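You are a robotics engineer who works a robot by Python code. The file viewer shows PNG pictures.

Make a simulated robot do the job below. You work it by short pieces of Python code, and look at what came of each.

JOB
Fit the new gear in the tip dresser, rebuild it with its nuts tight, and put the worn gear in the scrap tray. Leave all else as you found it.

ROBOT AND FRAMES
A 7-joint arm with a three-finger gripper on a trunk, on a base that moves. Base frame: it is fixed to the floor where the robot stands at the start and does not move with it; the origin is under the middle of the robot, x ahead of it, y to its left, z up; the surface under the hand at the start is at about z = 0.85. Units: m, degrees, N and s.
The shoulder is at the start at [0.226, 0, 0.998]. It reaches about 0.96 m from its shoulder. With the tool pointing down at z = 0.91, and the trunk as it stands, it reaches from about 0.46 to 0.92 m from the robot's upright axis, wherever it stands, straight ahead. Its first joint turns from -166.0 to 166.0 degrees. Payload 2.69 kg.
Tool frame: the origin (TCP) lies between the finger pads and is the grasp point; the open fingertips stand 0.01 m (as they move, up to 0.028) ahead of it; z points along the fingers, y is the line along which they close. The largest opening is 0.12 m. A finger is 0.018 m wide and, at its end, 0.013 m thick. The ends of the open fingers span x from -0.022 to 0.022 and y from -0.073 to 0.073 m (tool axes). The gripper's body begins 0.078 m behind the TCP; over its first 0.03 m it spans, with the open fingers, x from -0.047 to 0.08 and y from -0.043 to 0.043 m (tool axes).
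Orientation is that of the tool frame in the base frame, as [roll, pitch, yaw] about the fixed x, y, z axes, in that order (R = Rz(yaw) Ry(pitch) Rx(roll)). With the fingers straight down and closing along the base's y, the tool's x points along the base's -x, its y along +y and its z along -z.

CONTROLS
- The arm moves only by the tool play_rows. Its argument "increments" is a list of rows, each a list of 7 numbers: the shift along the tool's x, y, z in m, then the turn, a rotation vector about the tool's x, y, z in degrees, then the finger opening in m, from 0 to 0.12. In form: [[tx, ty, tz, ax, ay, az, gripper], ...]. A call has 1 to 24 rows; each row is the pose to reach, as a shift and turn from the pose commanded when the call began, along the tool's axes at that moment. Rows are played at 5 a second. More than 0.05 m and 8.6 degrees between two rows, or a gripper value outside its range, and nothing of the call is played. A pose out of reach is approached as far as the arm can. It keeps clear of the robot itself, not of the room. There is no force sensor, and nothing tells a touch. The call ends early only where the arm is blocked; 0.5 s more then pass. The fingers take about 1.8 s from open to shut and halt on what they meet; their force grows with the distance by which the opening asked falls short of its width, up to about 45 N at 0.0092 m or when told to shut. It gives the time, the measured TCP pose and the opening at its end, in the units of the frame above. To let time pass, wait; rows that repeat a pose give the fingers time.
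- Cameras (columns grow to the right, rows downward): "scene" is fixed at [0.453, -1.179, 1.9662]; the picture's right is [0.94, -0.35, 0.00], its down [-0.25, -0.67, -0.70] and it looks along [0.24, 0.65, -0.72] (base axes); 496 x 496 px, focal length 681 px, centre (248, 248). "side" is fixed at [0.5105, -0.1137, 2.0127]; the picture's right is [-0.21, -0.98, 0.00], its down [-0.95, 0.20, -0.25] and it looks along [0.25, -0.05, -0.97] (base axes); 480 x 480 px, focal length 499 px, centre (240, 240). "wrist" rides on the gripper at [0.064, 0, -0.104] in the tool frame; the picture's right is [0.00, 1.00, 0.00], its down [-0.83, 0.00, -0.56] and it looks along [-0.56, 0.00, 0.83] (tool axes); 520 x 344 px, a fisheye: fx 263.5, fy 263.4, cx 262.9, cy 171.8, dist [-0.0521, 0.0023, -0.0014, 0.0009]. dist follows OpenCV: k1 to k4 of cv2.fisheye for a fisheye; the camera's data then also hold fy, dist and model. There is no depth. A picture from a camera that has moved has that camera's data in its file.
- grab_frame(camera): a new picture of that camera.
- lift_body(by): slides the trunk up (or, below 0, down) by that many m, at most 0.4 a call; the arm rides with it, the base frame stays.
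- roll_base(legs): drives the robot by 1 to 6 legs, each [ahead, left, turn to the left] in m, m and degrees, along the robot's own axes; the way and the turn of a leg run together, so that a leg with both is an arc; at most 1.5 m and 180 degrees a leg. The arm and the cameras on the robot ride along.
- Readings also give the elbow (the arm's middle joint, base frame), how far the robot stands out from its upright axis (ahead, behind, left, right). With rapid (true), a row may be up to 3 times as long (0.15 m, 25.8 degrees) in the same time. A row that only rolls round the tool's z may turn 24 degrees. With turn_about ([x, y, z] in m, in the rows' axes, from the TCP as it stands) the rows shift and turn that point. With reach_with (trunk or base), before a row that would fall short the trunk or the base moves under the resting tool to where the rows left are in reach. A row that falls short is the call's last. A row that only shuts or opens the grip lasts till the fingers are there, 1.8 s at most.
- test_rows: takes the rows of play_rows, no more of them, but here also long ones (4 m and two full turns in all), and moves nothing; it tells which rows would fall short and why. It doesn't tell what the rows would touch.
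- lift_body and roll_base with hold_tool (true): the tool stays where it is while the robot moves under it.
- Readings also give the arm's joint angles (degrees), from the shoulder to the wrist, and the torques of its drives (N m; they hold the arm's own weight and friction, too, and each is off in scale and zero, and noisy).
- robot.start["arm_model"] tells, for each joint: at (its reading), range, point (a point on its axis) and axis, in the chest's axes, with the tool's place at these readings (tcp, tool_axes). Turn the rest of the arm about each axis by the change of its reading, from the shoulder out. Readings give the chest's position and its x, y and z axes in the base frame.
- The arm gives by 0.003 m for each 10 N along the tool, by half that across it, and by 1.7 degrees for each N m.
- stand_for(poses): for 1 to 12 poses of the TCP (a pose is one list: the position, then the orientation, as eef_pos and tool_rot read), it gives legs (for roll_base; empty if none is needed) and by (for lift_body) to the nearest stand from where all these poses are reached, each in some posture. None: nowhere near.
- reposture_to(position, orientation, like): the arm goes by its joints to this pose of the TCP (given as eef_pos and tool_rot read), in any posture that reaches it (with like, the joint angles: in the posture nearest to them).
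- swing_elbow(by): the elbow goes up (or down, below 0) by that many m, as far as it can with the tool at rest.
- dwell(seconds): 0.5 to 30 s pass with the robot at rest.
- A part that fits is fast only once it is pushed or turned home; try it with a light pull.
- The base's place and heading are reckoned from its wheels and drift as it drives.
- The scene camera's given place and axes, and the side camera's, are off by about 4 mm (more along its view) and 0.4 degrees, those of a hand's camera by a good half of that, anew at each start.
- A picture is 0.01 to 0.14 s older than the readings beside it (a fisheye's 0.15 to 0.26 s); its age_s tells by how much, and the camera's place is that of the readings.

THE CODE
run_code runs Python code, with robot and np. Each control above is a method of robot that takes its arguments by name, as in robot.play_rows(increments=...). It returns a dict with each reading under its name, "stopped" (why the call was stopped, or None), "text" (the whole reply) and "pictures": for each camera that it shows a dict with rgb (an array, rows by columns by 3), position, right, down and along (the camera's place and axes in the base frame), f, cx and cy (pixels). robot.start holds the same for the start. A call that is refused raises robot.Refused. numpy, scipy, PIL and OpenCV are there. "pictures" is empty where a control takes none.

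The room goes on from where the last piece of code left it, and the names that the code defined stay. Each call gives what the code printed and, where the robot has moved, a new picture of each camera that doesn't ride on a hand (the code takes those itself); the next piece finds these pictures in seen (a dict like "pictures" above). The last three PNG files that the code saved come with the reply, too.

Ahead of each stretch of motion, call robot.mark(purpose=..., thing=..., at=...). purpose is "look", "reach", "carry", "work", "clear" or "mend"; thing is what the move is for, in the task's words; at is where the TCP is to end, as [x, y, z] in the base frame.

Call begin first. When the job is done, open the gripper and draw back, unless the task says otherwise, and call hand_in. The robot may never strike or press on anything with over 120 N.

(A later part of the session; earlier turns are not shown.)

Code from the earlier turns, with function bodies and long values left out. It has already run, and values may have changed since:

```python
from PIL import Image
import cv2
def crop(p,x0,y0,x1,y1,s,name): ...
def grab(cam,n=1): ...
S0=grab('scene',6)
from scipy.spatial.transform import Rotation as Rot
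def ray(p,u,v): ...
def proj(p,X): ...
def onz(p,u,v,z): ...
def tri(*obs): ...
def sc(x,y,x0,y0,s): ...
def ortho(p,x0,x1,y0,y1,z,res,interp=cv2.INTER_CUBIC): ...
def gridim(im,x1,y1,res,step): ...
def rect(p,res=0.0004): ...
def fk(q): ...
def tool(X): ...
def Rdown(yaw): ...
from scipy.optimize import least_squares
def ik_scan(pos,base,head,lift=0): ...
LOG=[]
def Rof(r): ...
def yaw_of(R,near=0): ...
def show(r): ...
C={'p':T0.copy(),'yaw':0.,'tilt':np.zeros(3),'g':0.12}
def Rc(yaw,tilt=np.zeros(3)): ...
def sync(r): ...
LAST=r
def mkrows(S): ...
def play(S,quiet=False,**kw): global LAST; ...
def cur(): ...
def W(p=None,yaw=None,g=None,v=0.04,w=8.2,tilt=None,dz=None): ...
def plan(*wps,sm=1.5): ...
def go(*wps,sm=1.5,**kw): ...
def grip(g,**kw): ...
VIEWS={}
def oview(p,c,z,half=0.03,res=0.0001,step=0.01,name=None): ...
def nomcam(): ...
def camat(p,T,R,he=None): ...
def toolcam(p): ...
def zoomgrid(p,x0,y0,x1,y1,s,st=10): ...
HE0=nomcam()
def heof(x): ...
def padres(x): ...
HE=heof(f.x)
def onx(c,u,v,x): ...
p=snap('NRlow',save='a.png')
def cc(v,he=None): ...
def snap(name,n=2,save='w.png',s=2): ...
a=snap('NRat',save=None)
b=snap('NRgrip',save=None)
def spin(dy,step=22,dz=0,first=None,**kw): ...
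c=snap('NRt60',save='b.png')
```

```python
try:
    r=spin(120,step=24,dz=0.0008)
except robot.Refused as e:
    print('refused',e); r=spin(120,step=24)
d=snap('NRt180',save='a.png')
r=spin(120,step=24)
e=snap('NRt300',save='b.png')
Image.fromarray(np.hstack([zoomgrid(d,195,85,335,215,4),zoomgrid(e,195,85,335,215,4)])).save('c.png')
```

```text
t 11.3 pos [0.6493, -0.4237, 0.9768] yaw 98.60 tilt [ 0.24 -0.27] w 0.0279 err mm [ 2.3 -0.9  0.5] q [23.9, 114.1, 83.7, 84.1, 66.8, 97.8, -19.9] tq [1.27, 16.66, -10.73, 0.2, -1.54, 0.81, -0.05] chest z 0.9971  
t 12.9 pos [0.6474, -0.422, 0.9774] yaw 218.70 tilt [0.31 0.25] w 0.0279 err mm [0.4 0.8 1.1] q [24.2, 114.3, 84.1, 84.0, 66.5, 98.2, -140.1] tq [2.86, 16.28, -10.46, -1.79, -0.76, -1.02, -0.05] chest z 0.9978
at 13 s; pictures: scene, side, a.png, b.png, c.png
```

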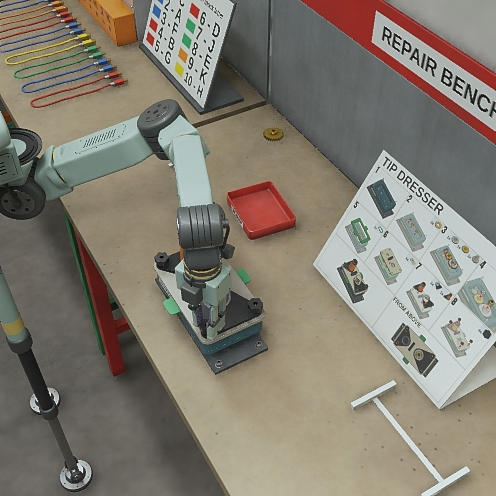

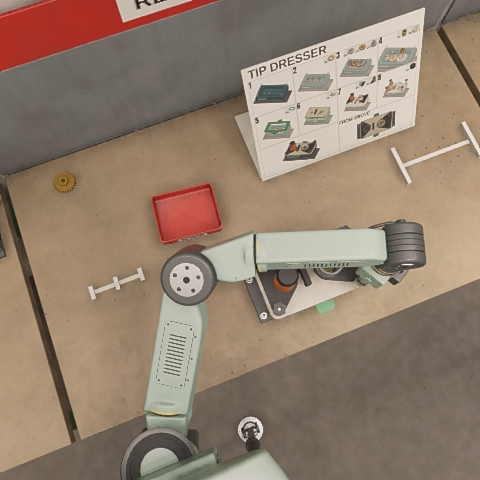

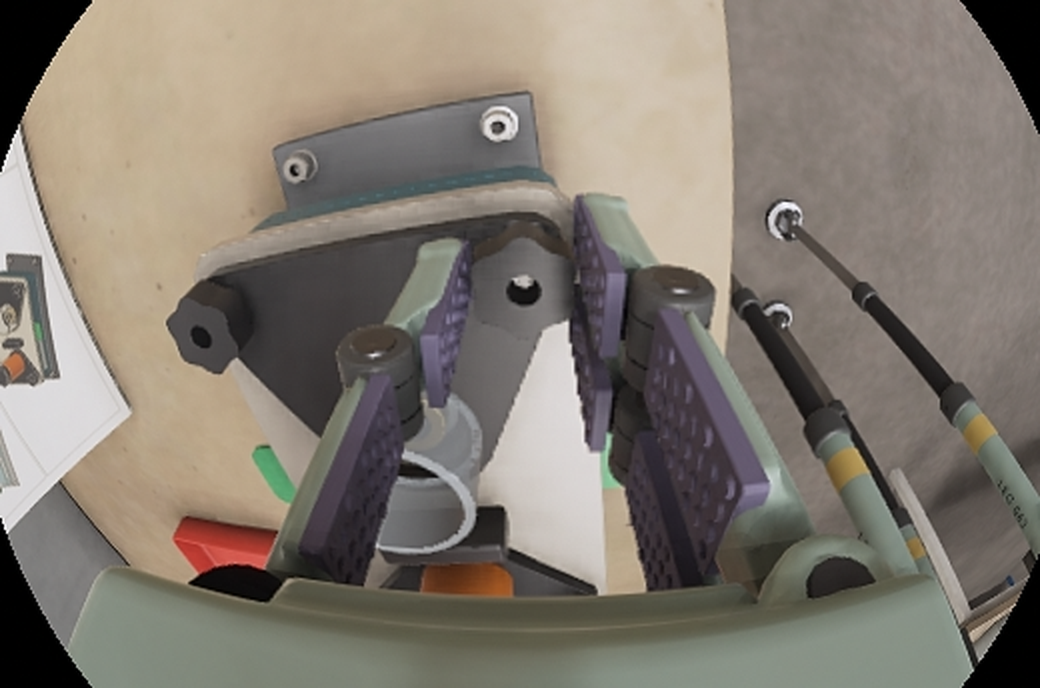

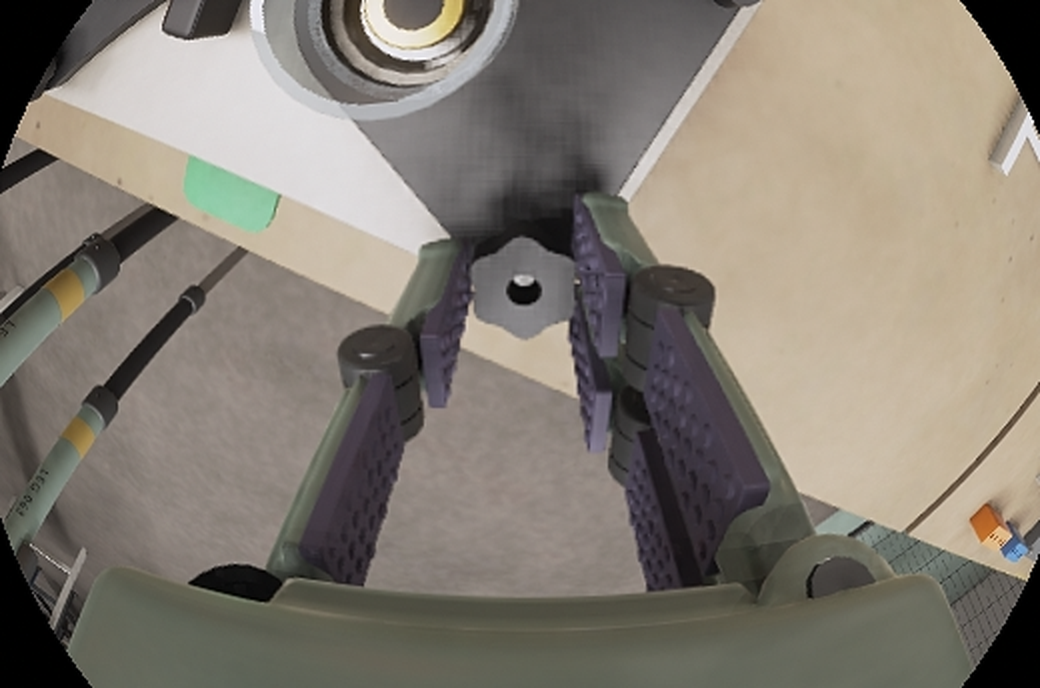

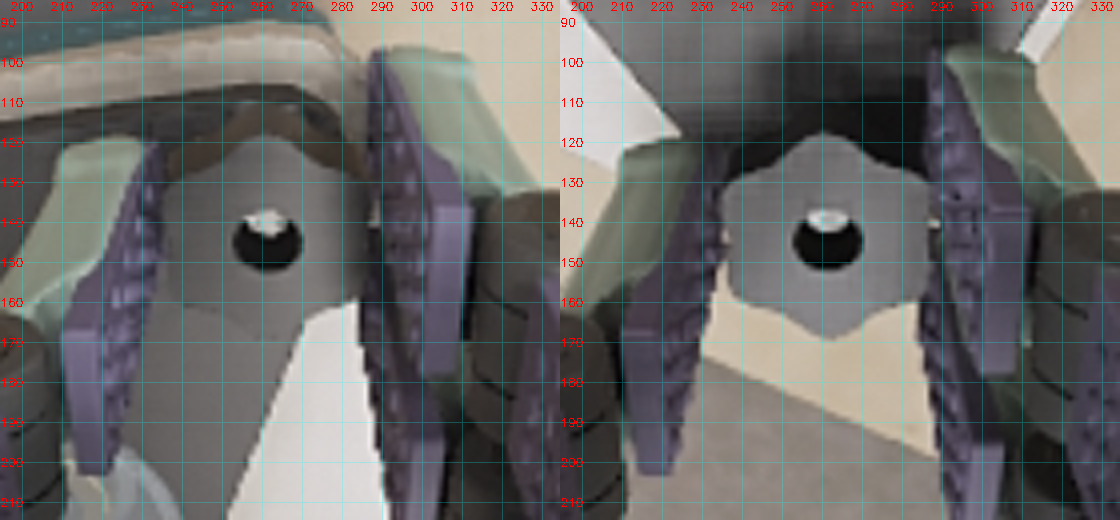

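```python
def jac(q,tipz=0.02):
    p,R,pts,axs=fk(np.array(q));tip=p+R[:,2]*tipz
    return np.array([np.cross(axs[i],tip-pts[i]) for i in range(7)]),pts,axs,p,R
def gravreg(q):
    J,pts,axs,p,R=jac(q);A=np.zeros((7,2))
    for i in range(4):
        if i<3: A[i,0]=np.cross(axs[i],pts[3]-pts[i])[2]
        A[i,1]=np.cross(axs[i],pts[5]-pts[i])[2]
    return A
FREE=[(robot.start['joint angles'],robot.start['joint torques'])]+[(l[1]['joint angles'],l[1]['joint torques']) for l in LOG[:3]]
def fitgrav():
    global GM
    A=np.vstack([gravreg(q)[1:4] for q,t in FREE]);b=np.concatenate([t[1:4] for q,t in FREE])
    GM=np.linalg.lstsq(A,b,rcond=None)[0];return GM,(b-A@GM).reshape(-1,3)
print(fitgrav())
HEAD=Rot.from_euler('z',9.66,degrees=True).as_matrix()
def force(r):
    q=r['joint angles'];t=np.array(r['joint torques'])-gravreg(q)@GM-[0.2,0,0,0,0.0,-0.06,0]
    J=jac(q)[0][:6];w=1/np.array([.5,.7,.4,.3,.05,.05])
    return HEAD@np.linalg.lstsq(J*w[:,None],t[:6]*w,rcond=None)[0]   # force that the hand puts on things
def show(r):
    R=Rof(r)
    print('t',r['clock'],'cmd',np.round(C['p'],4),'%.1f'%C['yaw'],'err',np.round((np.array(r['eef_pos'])-C['p'])*1000,1),'dyaw %.1f'%(yaw_of(R,C['yaw'])-C['yaw']),'tilt',np.round(np.degrees(R[:2,2]),2),'w',r['grip_width'],'F',np.round(force(r),1),'t7',r['joint torques'][6],'q6,7',r['joint angles'][5:],'STOP '+str(r['stopped']) if r['stopped'] else '')
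for c_,l in LOG: print(c_['yaw'],force(l))
robot.mark(purpose='work',thing='near right nut',at=list(C['p']+[0,0,.004]))
r=go(W(dz=0.004,v=0.004),sm=0.01)
f=snap('NRpull',save=None)
Image.fromarray(np.hstack([zoomgrid(e,195,85,335,215,4),zoomgrid(f,195,85,335,215,4)])).save('c.png')
```

```text
(array([24.214 , 23.9532]), array([[-0.0504, -0.7195,  1.0346],
       [-0.3731, -0.8336,  1.4938],
       [-0.1377, -0.3546,  1.3182],
       [ 0.3306, -0.4982,  1.2277]]))
-65.0 [-0.0812  0.0104 -0.5992]
-81.7 [-0.1605 -0.0302 -0.8239]
-81.7 [-0.3098 -0.0647 -0.1281]
-81.7 [-1.7835  0.0252 -0.1539]
-21.700000000000003 [-1.8453  0.3831 -0.6895]
98.3 [-5.5088  4.5781  0.0769]
218.3 [-3.7861 -3.0725 -1.2736]
t 13.5 cmd [ 0.647  -0.4228  0.9803] 218.3 err [ 0.4  0.8 -2.9] dyaw 0.4 tilt [0.31 0.25] w 0.0279 F [-3.4 -0.7  8.3] t7 0.02 q6,7 [98.1, -140.1]
at 14 s; pictures: scene, side, c.png
```

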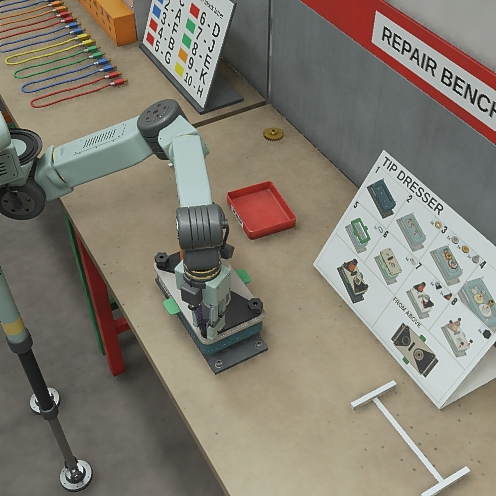

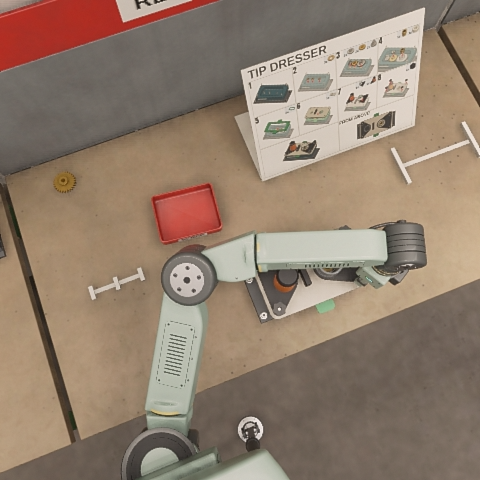

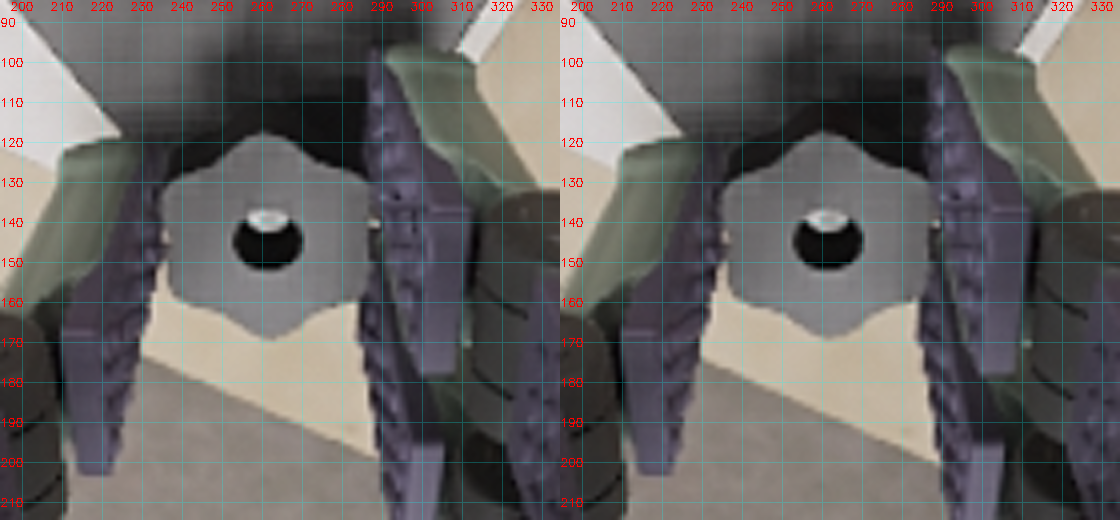

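```python
NR=np.array([0.6475,-0.4228])
robot.mark(purpose='work',thing='near right nut',at=[*NR,0.9772])
s=cur();s[:3]=[*NR,0.9772];s2=s.copy();s2[7]=0.042
r=play([s,s2])
g1=snap('NRopen1',save=None)
r=spin(-300,step=24)
g2=snap('NRopen2',save=None)
r=grip(0)
for k in range(3):
    r=spin(100,step=24,dz=0.0025 if k==0 else 0.0006)
    snap('NR2_%d'%k,save=None)
    if k>0 and force(r)[2]<1.5: break
Image.fromarray(np.hstack([zoomgrid(VIEWS[n],215,100,310,190,4) for n in VIEWS if n.startswith('NR2_')])).save('c.png')
```

```text
t 14.4 cmd [ 0.6475 -0.4228  0.9772] 218.3 err [-2.   0.7  0.8] dyaw -0.0 tilt [ 0.19 -0.24] w 0.0414 F [-0.2 -0.1 -0.7] t7 0.04 q6,7 [97.8, -139.7] 
t 17.5 cmd [ 0.6475 -0.4228  0.9772] -81.7 err [-1.6  0.9  1.2] dyaw -0.4 tilt [-0.09 -0.11] w 0.0414 F [0.2 0.  0.1] t7 -0.04 q6,7 [105.9, 158.0] 
t 18.4 cmd [ 0.6475 -0.4228  0.9772] -81.7 err [-1.6  0.6  0.8] dyaw -0.2 tilt [-0.07 -0.21] w 0.0284 F [ 0.1  1.1 -0.7] t7 -0.05 q6,7 [105.9, 157.8] 
t 19.8 cmd [ 0.6475 -0.4228  0.9797] 18.3 err [-0.2 -0.7 -1.5] dyaw 0.2 tilt [0.19 0.06] w 0.028 F [-2.   2.1  4. ] t7 -0.06 q6,7 [98.8, 59.9] 
t 21.3 cmd [ 0.6475 -0.4228  0.9803] 118.3 err [ 0.9 -0.5 -1.8] dyaw 0.1 tilt [-0.01  0.22] w 0.028 F [-3.   1.1  3.4] t7 -0.01 q6,7 [97.0, -38.9] 
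t 22.9 cmd [ 0.6475 -0.4228  0.9809] 218.3 err [-0.5  0.7 -2.5] dyaw 0.3 tilt [0.02 0.14] w 0.028 F [-3.2  0.2  4.3] t7 -0.07 q6,7 [98.4, -139.8]
at 23 s; pictures: scene, side, c.png
```

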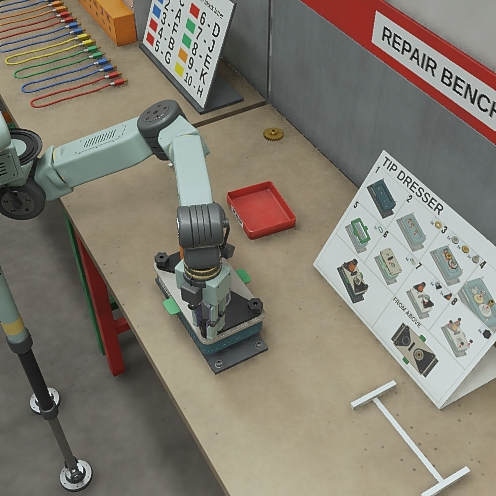

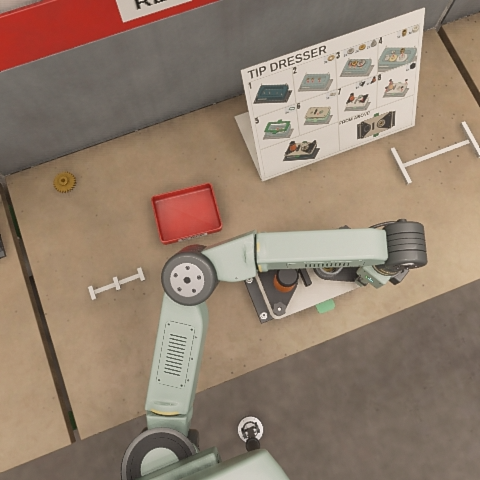

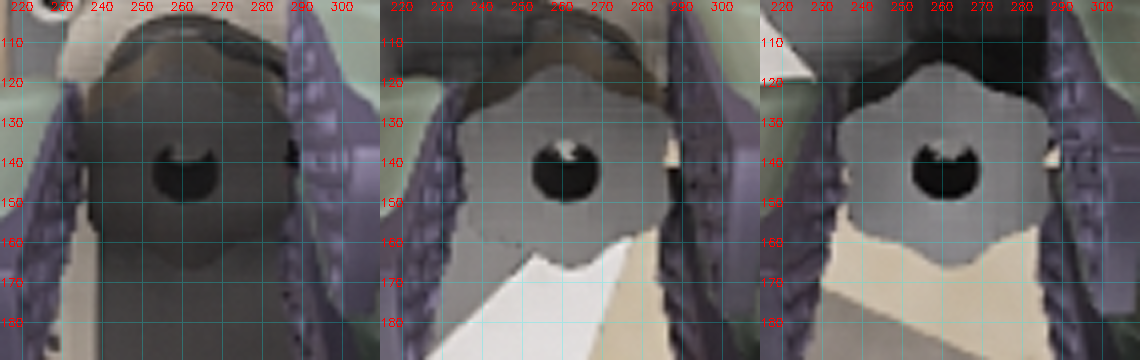

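```python
robot.mark(purpose='work',thing='near right nut',at=[*NR,0.9785])
s=cur();s[:3]=[*NR,0.9785];s2=s.copy();s2[7]=0.042
r=play([s,s2])
r=spin(-305,step=24)
g2=snap('NRopen3',save=None)
r=grip(0)
for k in range(3):
    r=spin(100,step=24,dz=0.003 if k==0 else 0.0005)
    snap('NR3_%d'%k,save=None)
    if force(r)[2]<1.5: break
Image.fromarray(np.hstack([zoomgrid(VIEWS[n],215,100,310,190,4) for n in VIEWS if n.startswith('NR3_') or n=='NRopen3'])).save('c.png')
```

```text
t 23.7 cmd [ 0.6475 -0.4228  0.9785] 218.3 err [ 0.  -0.1  1. ] dyaw 0.2 tilt [ 0. -0.] w 0.0414 F [-0.1  0.1 -0.7] t7 0.04 q6,7 [98.4, -139.6] 
t 26.8 cmd [ 0.6475 -0.4228  0.9785] -86.7 err [ 0.4 -0.1  1.3] dyaw -0.0 tilt [-0.19 -0.11] w 0.0414 F [-0.5  0.5  0.3] t7 0.01 q6,7 [106.9, 162.5] 
t 27.7 cmd [ 0.6475 -0.4228  0.9785] -86.7 err [ 0.1 -0.3  0.4] dyaw -0.0 tilt [-0.19 -0.11] w 0.0276 F [-2.1  0.6 -0.3] t7 -0.01 q6,7 [106.9, 162.5] 
t 29.1 cmd [ 0.6475 -0.4228  0.9815] 13.3 err [-0.3 -0.4 -2.2] dyaw 0.1 tilt [ 0.24 -0.15] w 0.0276 F [-3.7  1.7  3. ] t7 -0.04 q6,7 [99.8, 64.5] 
t 30.6 cmd [ 0.6475 -0.4228  0.982 ] 113.3 err [-0.8  0.1 -0.2] dyaw 0.1 tilt [ 0.22 -0.01] w 0.0276 F [-2.5  0.7  7.7] t7 -0.07 q6,7 [98.6, -34.7] 
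t 32.0 cmd [ 0.6475 -0.4228  0.9825] 213.3 err [-0.7  0.3 -0.4] dyaw 0.1 tilt [0.22 0.03] w 0.0276 F [-2.9  1.2  4.3] t7 -0.05 q6,7 [97.5, -134.1]
at 32 s; pictures: scene, side, c.png
```

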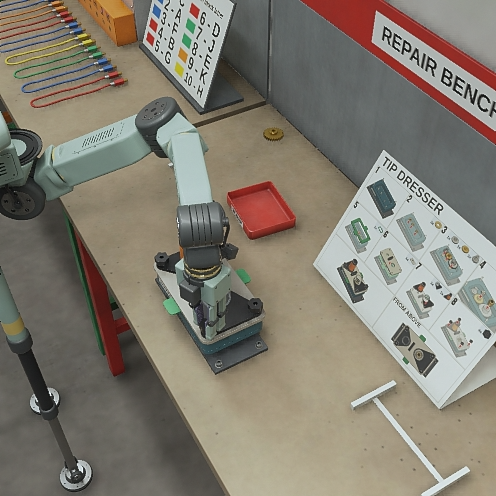

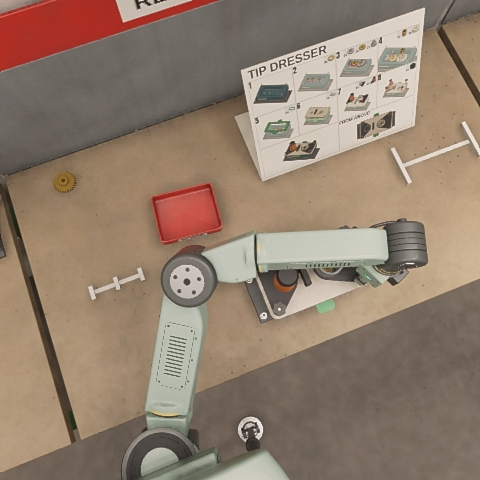

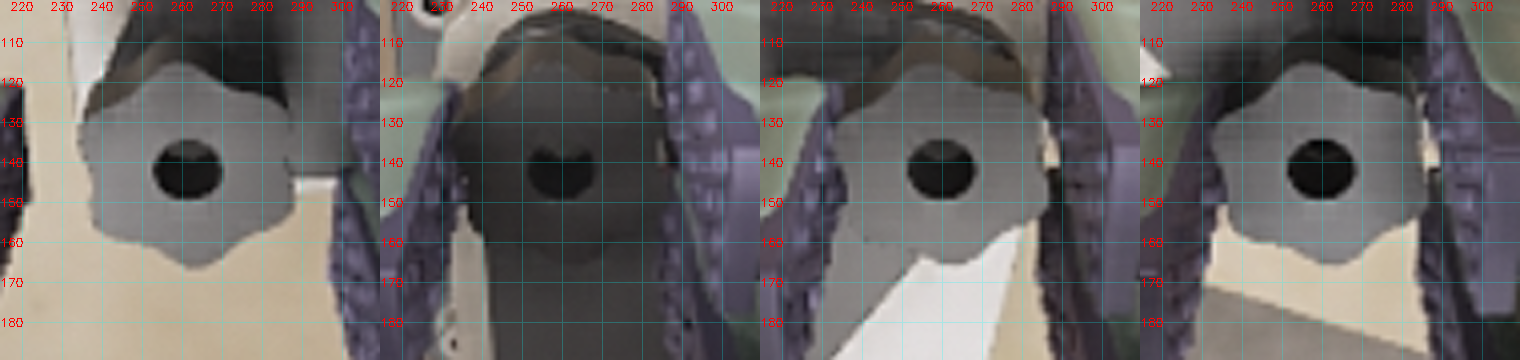

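```python
robot.mark(purpose='carry',thing='near right nut',at=[*NR,0.9865])
r=go(W(dz=0.004,v=0.004),sm=0.01)
f=snap('NRpull2',save=None)
Image.fromarray(np.hstack([zoomgrid(VIEWS['NR3_2'],195,85,335,215,4),zoomgrid(f,195,85,335,215,4)])).save('c.png')
```

```text
t 32.5 cmd [ 0.6475 -0.4228  0.9865] 213.3 err [-0.6  0.3 -4.3] dyaw -0.0 tilt [0.17 0.11] w 0.0276 F [ 0.3  0.  15.6] t7 0.06 q6,7 [97.6, -134.0]
at 33 s; pictures: scene, side, c.png
```

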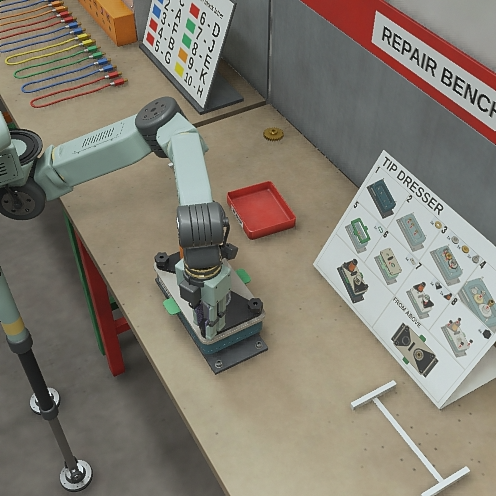

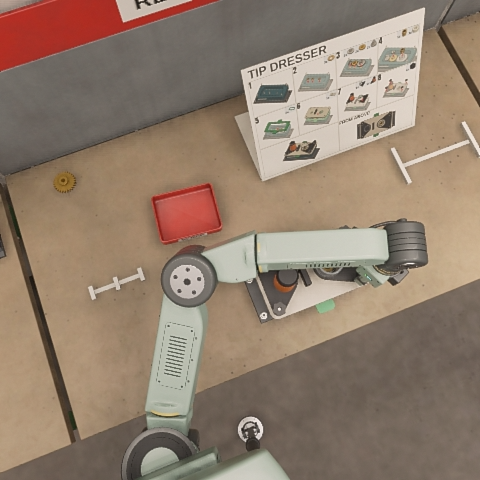

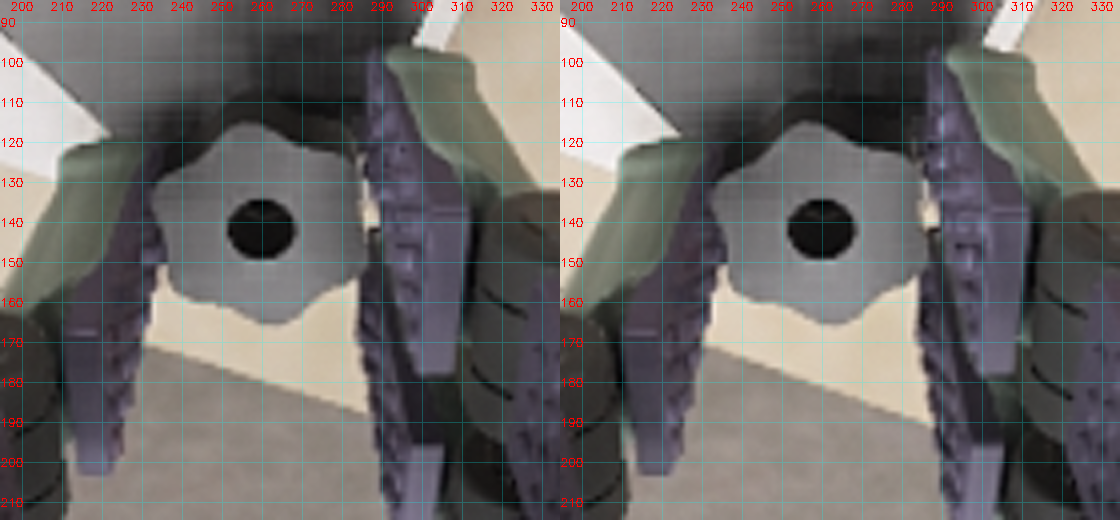

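```python
NR=np.array([0.6478,-0.4229])
robot.mark(purpose='work',thing='near right nut',at=[*NR,0.980])
s=cur();s[:3]=[*NR,0.980];s2=s.copy();s2[7]=0.042
r=play([s,s2])
r=spin(-300,step=24)
g2=snap('NRopen4',save=None)
r=grip(0)
for k in range(3):
    r=spin(109,step=24,dz=0.004 if k==0 else 0.0006)
    snap('NR4_%d'%k,save=None)
    if force(r)[2]<2: break
Image.fromarray(np.hstack([zoomgrid(VIEWS[n],215,100,310,190,4) for n in VIEWS if n.startswith('NR4_') or n=='NRopen4'])).save('c.png')
```

```text
t 33.4 cmd [ 0.6478 -0.4229  0.98  ] 213.3 err [-1.7 -0.4  2. ] dyaw -0.0 tilt [ 0.19 -0.11] w 0.0413 F [-0.2  0.3 -1.4] t7 -0.04 q6,7 [97.4, -134.1] 
t 36.6 cmd [ 0.6478 -0.4229  0.98  ] -86.7 err [-1.   0.5  0.7] dyaw -0.3 tilt [-0.1  -0.01] w 0.0413 F [0.  0.4 0.2] t7 -0.03 q6,7 [106.6, 163.0] 
t 37.5 cmd [ 0.6478 -0.4229  0.98  ] -86.7 err [ 0.9 -0.2  0.8] dyaw -0.2 tilt [-0.2  -0.01] w 0.028 F [1.2 0.  0.5] t7 -0.04 q6,7 [106.6, 162.8] 
t 38.9 cmd [ 0.6478 -0.4229  0.984 ] 22.3 err [-0.4 -0.5 -3.2] dyaw 0.2 tilt [ 0.11 -0.28] w 0.028 F [-2.5  2.7  8.3] t7 -0.08 q6,7 [98.7, 56.3] 
t 40.3 cmd [ 0.6478 -0.4229  0.9846] 131.3 err [ 1.1  0.4 -3.9] dyaw -0.1 tilt [-0.07  0.08] w 0.028 F [-2.8 -0.3 11.2] t7 -0.03 q6,7 [98.8, -52.4] 
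t 41.8 cmd [ 0.6478 -0.4229  0.9852] 240.3 err [-0.9 -0.5 -2.5] dyaw -0.1 tilt [-0.22  0.01] w 0.028 F [ 1.  -1.2 13.5] t7 0.01 q6,7 [96.6, -160.5]
at 42 s; pictures: scene, side, c.png
```

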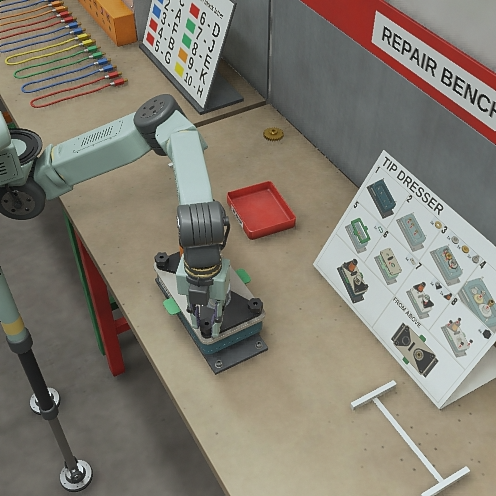

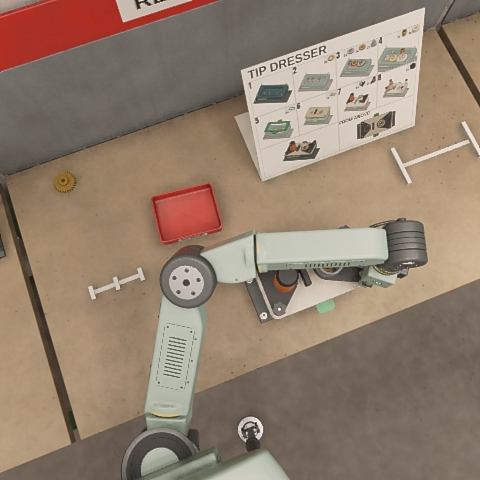

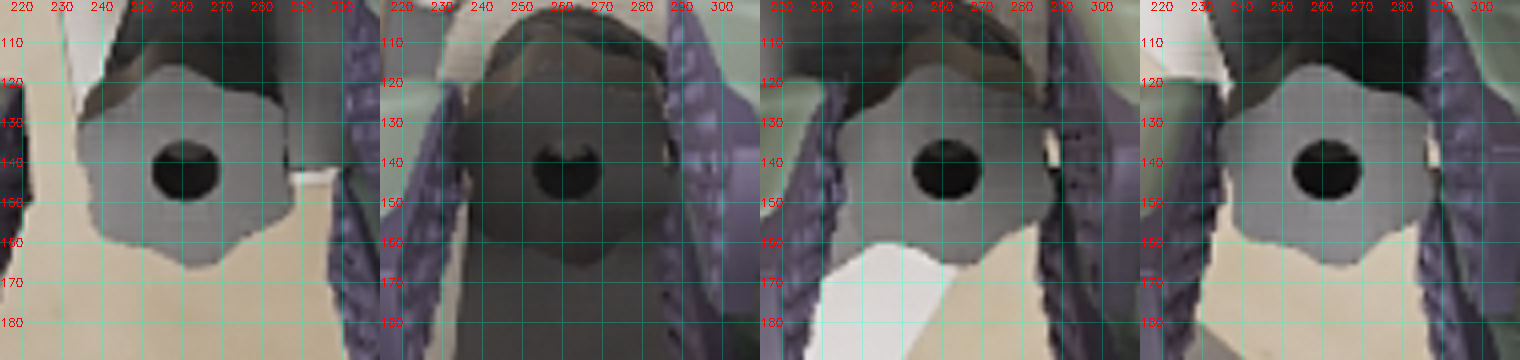

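```python
r=go(W(dz=-0.003,v=0.004),sm=0.01)
names=['NRat','NRgrip','NRt60','NRt180','NRt300','NRopen2','NR2_0','NR2_1','NR2_2','NRopen3','NR3_0','NR3_1','NR3_2','NRopen4','NR4_0','NR4_1','NR4_2']
snap('NRnow',n=4,save='b.png');names.append('NRnow')
tl=[]
for n in names:
    q=dict(VIEWS[n]);q['rgb']=(255*(q['rgb']/255.)**0.5).astype(np.uint8)
    im=zoomgrid(q,249,129,275,157,8,st=5);cv2.putText(im,n,(60,215),0,0.6,(255,255,0),2);tl.append(im)
Image.fromarray(np.vstack([np.hstack(tl[i:i+6]) for i in (0,6,12)])).save('a.png')
S1=grab('scene',4)
Image.fromarray(np.hstack([zoomgrid(S0,180,295,250,355,8),zoomgrid(S1,180,295,250,355,8)])).save('c.png')
```

```text
t 42.2 cmd [ 0.6478 -0.4229  0.9822] 240.3 err [-0.9 -0.5  0.5] dyaw -0.1 tilt [-0.22  0.01] w 0.028 F [ 0.7 -1.5  7.3] t7 0.06 q6,7 [96.5, -160.4]
at 42 s; pictures: scene, side, b.png, a.png, c.png
```

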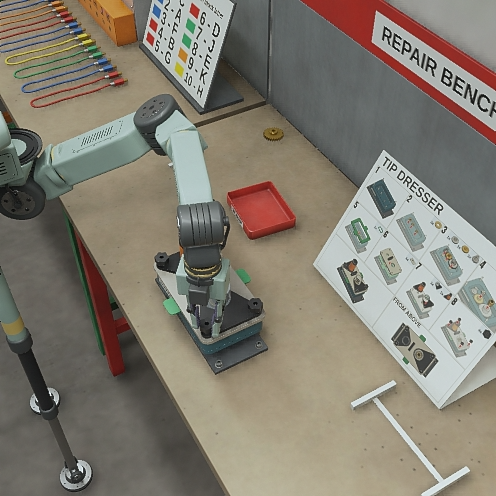

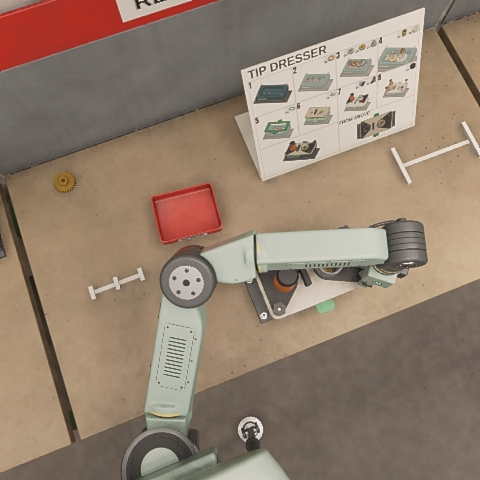

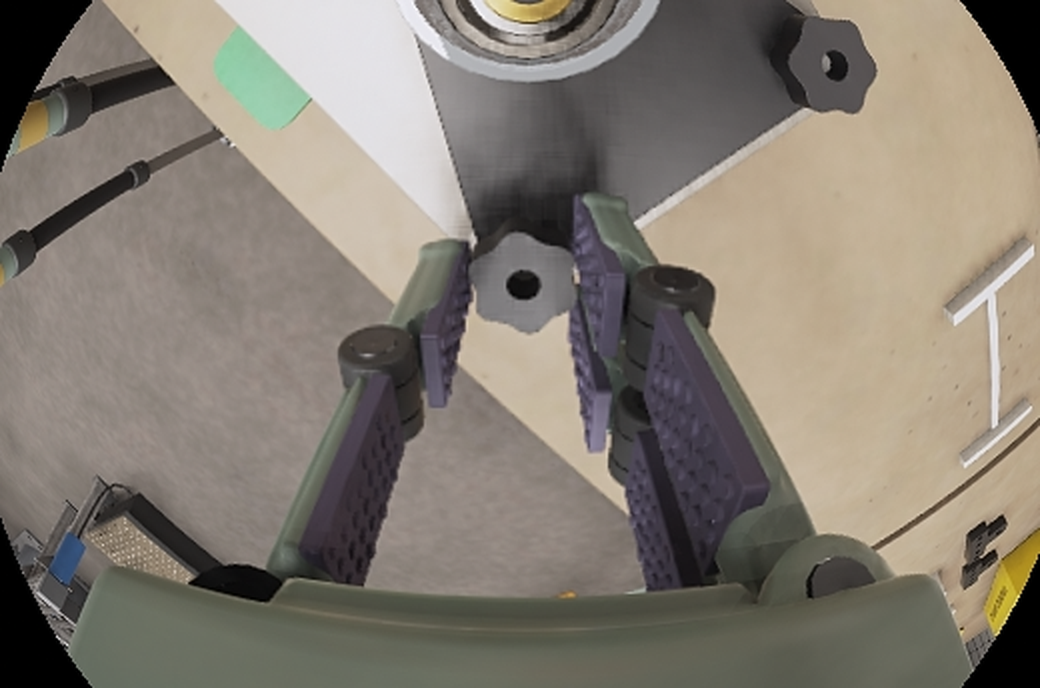

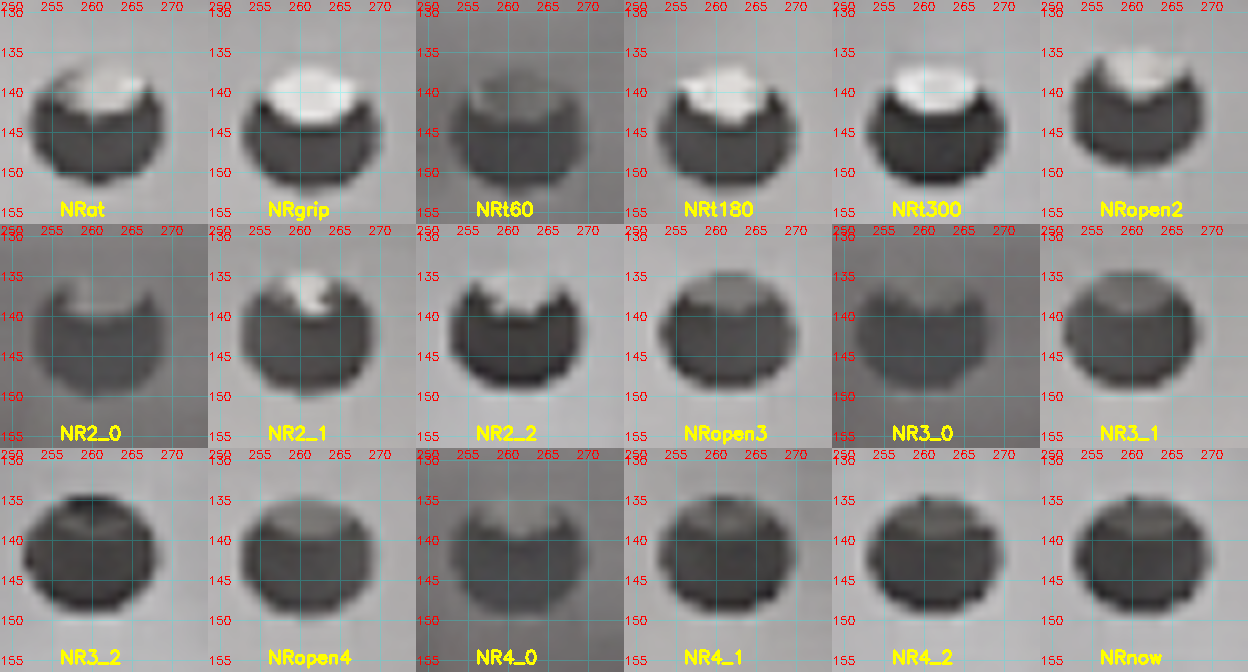

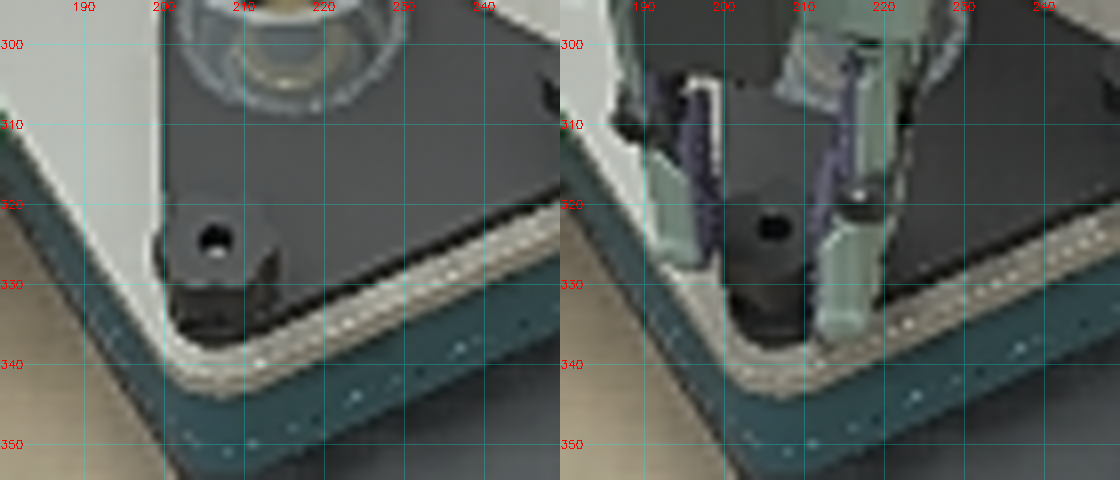

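```python
from scipy.ndimage import map_coordinates, gaussian_filter, gaussian_filter1d
def gray(p): return p['rgb'].astype(float)@[.3,.5,.2]
def edgepts(p,pts,nrm,rng,pol=0,img=None,minc=4,ns=25):
    # pts,nrm: 3D points and normals; search +-rng (m) along nrm for the strongest edge; returns pixel positions
    G=gray(p) if img is None else img
    ts=np.linspace(-rng,rng,ns);X=pts[:,None,:]+ts[None,:,None]*nrm[:,None,:]
    uv=proj(p,X.reshape(-1,3));I=map_coordinates(G,[uv[:,1],uv[:,0]],order=3,mode='nearest').reshape(len(pts),ns)
    uv=uv.reshape(len(pts),ns,2);st=np.linalg.norm(uv[:,1]-uv[:,0],axis=1)
    D=gaussian_filter1d(I,1.0,axis=1,order=1,mode='nearest')/st[:,None];D=np.abs(D) if pol==0 else D*pol
    out=[];idx=[]
    for i in range(len(pts)):
        k=np.argmax(D[i])
        if k in(0,ns-1) or D[i,k]<minc or not(1<uv[i,k,0]<G.shape[1]-2 and 1<uv[i,k,1]<G.shape[0]-2): continue
        a,b,c=D[i,k-1:k+2];d=0.5*(a-c)/(a-2*b+c-1e-9)
        out.append(uv[i,k]+d*(uv[i,k+1]-uv[i,k-1])/2);idx.append(i)
    return np.array(out).reshape(-1,2),np.array(idx,int)
def rays(p,uv):
    uv=np.asarray(uv,float).reshape(-1,2)
    if p.get('model')=='fisheye':
        K=np.array([[p['f'],0,p['cx']],[0,p['fy'],p['cy']],[0,0,1.]]);xy=cv2.fisheye.undistortPoints(uv[None].copy(),K,np.array(p['dist'],float))[0]
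    else: xy=(uv-[p['cx'],p['cy']])/p['f']
    return xy[:,:1]*p['right']+xy[:,1:]*p['down']+p['along']
def onzs(p,uv,z):
    d=rays(p,uv);return p['position']+d*((z-p['position'][2])/d[:,2])[:,None]
def fitcirc(p,c,rad,z,rng=0.002,pol=0,arc=(0,360),fixr=False,it=2,img=None,minc=4,n=72):
    c=np.array(c[:2],float)
    for _ in range(it):
        a=np.radians(np.linspace(arc[0],arc[1],n,endpoint=False));N=np.stack([np.cos(a),np.sin(a),0*a],1)
        uv,idx=edgepts(p,np.r_[c,z]+rad*N,N,rng,pol,img,minc)
        X=onzs(p,uv,z)[:,:2]
        f=least_squares(lambda x:(np.linalg.norm(X-x[:2]*1e-3,axis=1)-(rad if fixr else x[2]*1e-3))*1e3,np.r_[c,rad]*1e3,loss='cauchy',f_scale=0.15)
        c=f.x[:2]*1e-3;rad=rad if fixr else f.x[2]*1e-3;rng=max(rng*0.6,0.0012)
    good=np.abs(f.fun)<0.4
    return dict(c=c,r=rad,n=int(good.sum()),rms=float(np.sqrt(np.mean(f.fun[good]**2))),uv=uv[good],px=proj(p,np.r_[c,z])[0])
for nm,P_ in(('S0',S0),('S1',S1)):
    G=gray(P_)[319:329,202:212];w=np.clip(np.median(G)*0.8-G,0,None);yy,xx=np.mgrid[319:329,202:212]
    print(nm,(w*xx).sum()/w.sum(),(w*yy).sum()/w.sum())
print('px per mm',proj(S0,[.651,-.417,.956])-proj(S0,[.651,-.417,.955]))
# like wrist views: register on the FR nut's hole and the guard's rim
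for n in ['NRlow','NRat','NRgrip','NRopen2','NRopen3','NRopen4']:
    v=cc(VIEWS[n]);a=fitcirc(v,(0.7499,-0.4053),0.0045,0.9595,pol=1,rng=0.0025);b=fitcirc(v,(0.6476,-0.4225),0.0045,0.9595,pol=1,arc=(190,350),rng=0.003)
    print(n,VIEWS[n]['C']['p'],a['c'],a['r'],a['n'],'|',b['c'],b['r'],b['n'],'| diff',a['c']-b['c'])
```

```text
S0 206.4531461688996 324.2560213758844
S1 206.34646878198564 323.60568065506646
px per mm [[-0.0237 -0.3305]]
NRlow [ 0.6465 -0.426   0.995 ] [ 0.7508 -0.4061] 0.004250506329001691 62 | [ 0.6476 -0.4222] 0.00457383088880785 72 | diff [0.1033 0.0161]
NRat [ 0.647  -0.4228  0.9755] [ 0.7513 -0.4041] 0.004348054042749621 72 | [ 0.6471 -0.422 ] 0.004378392403991849 72 | diff [0.1042 0.018 ]
NRgrip [ 0.647  -0.4228  0.9755] [ 0.7518 -0.4047] 0.004369614893517288 72 | [ 0.6475 -0.4223] 0.004567547157397903 66 | diff [0.1042 0.0175]
NRopen2 [ 0.6475 -0.4228  0.9772] [ 0.7516 -0.4068] 0.004340719668702799 72 | [ 0.6475 -0.422 ] 0.004312470332687971 72 | diff [0.1041 0.0151]
NRopen3 [ 0.6475 -0.4228  0.9785] [ 0.7482 -0.4048] 0.005259994451767993 9 | [ 0.6481 -0.422 ] 0.004698037292228971 72 | diff [0.1001 0.0172]
NRopen4 [ 0.6478 -0.4229  0.98  ] [ 0.7525 -0.4043] 0.0043687703626101495 66 | [ 0.6482 -0.4231] 0.00460334858319376 72 | diff [0.1043 0.0188]
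at 42 s; pictures: none, as the robot has not moved
```

```python
ref=cc(VIEWS['NRopen2'])
print(tri((cc(VIEWS['NRhov']),341,53.5),(cc(VIEWS['NRlow']),346.5,23)), tri((cc(VIEWS['NRhov']),355.5,62),(cc(VIEWS['NRlow']),365,28)))
ims=[oview(cc(VIEWS[n]),(0.69,-0.385),0.943,half=0.085,res=0.0004) for n in ['NRgrip','NRopen2','NRopen3','NRopen4','NRt300','NR2_2','NR3_2','NRnow']]
Image.fromarray(np.vstack([np.hstack(ims[:4]),np.hstack(ims[4:])])).save('a.png')
```

```text
(array([ 0.6844, -0.354 ,  0.9507]), [0.0002, 0.0002]) (array([ 0.6941, -0.354 ,  0.9571]), [0.0003, 0.0003])
at 42 s; pictures: a.png
```

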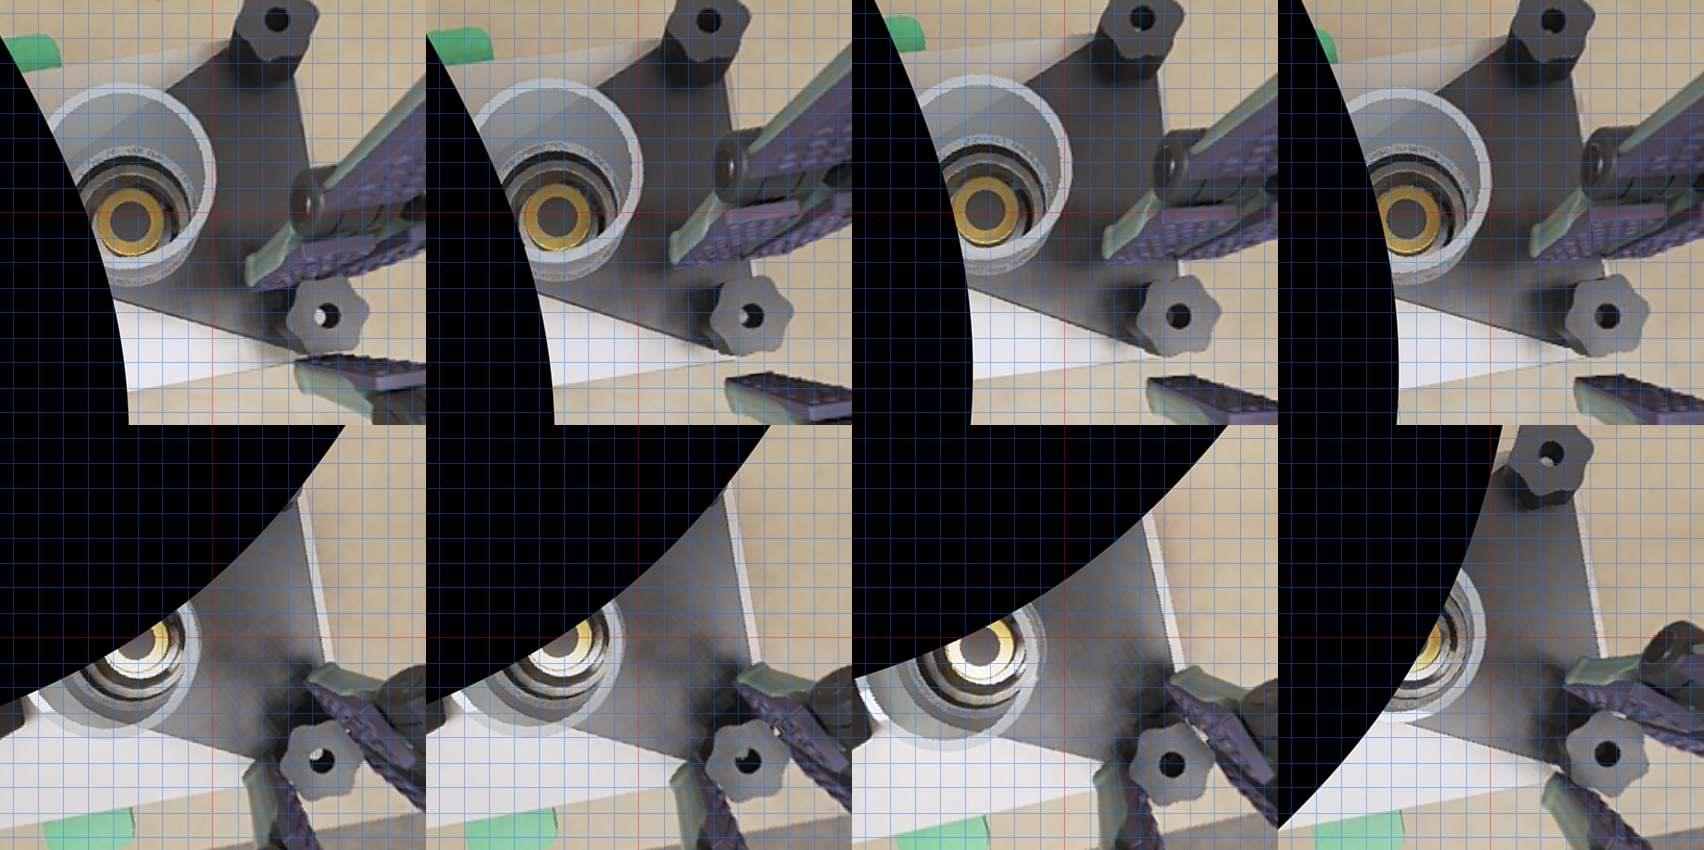

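```python
import time
def holec(P_,u=206,v=323,h=5):
    G=gray(P_)[v-h:v+h+1,u-h:u+h+1];w=np.clip(np.median(G)*0.8-G,0,None);yy,xx=np.mgrid[v-h:v+h+1,u-h:u+h+1]
    return round((w*xx).sum()/w.sum(),2),round((w*yy).sum()/w.sum(),2)
print(holec(S1))
robot.mark(purpose='work',thing='near right nut',at=[*NR,0.980])
s=cur();s[:3]=[*NR,0.980];s2=s.copy();s2[7]=0.042
r=play([s,s2])
r=spin(-328,step=24)
g2=snap('NRopen5',n=1,save=None)
time.sleep(0.5)
g3=snap('NRopen5b',n=1,save=None)
print('stale?',np.abs(gray(g2)-gray(g3)).mean(),g2['age_s'],g3['age_s'])
r=grip(0)
r=spin(164,step=24,dz=0.003)
if force(r)[2]>2: r=spin(164,step=24,dz=0.0005)
time.sleep(0.5)
snap('NR5',save=None)
S2=grab('scene',4);print(holec(S2))
Image.fromarray(np.hstack([zoomgrid(S1,180,295,250,355,8),zoomgrid(S2,180,295,250,355,8)])).save('c.png')
tl=[]
for n in ['NRnow','NRopen5b','NR5']:
    q=dict(VIEWS[n]);q['rgb']=(255*(q['rgb']/255.)**0.5).astype(np.uint8);tl.append(zoomgrid(q,230,105,295,175,6,st=5))
Image.fromarray(np.hstack(tl)).save('a.png')
```

```text
(np.float64(206.07), np.float64(323.75))
t 42.9 cmd [ 0.6478 -0.4229  0.98  ] 240.3 err [-0.5 -0.4  0.5] dyaw -0.2 tilt [ 0.3  -0.29] w 0.0418 F [-0.2  0.1 -1.1] t7 0.02 q6,7 [96.2, -160.6] 
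t 46.1 cmd [ 0.6478 -0.4229  0.98  ] -87.7 err [-0.9 -0.4  0.8] dyaw -0.2 tilt [-0.1 -0. ] w 0.0418 F [-0.1  0.2 -0. ] t7 -0.04 q6,7 [107.2, 163.7] 
stale? 5.52357446332737 0.187 0.187
t 47.1 cmd [ 0.6478 -0.4229  0.98  ] -87.7 err [ 0.  -0.5  0.6] dyaw -0.1 tilt [-0.   0.1] w 0.0279 F [-3.   0.2 -0.3] t7 -0.02 q6,7 [107.2, 163.7] 
t 49.0 cmd [ 0.6478 -0.4229  0.983 ] 76.3 err [-0.8  0.5 -2.7] dyaw 0.2 tilt [ 0.07 -0.12] w 0.0279 F [-3.6  1.4  4.3] t7 -0.02 q6,7 [98.9, 2.1] 
t 50.8 cmd [ 0.6478 -0.4229  0.9835] 240.3 err [0.1 0.5 0.5] dyaw 0.2 tilt [0.14 0.04] w 0.0279 F [-0.5 -0.3 -0.8] t7 -0.01 q6,7 [97.2, -160.8] 
(np.float64(205.39), np.float64(322.77))
at 51 s; pictures: scene, side, c.png, a.png
```

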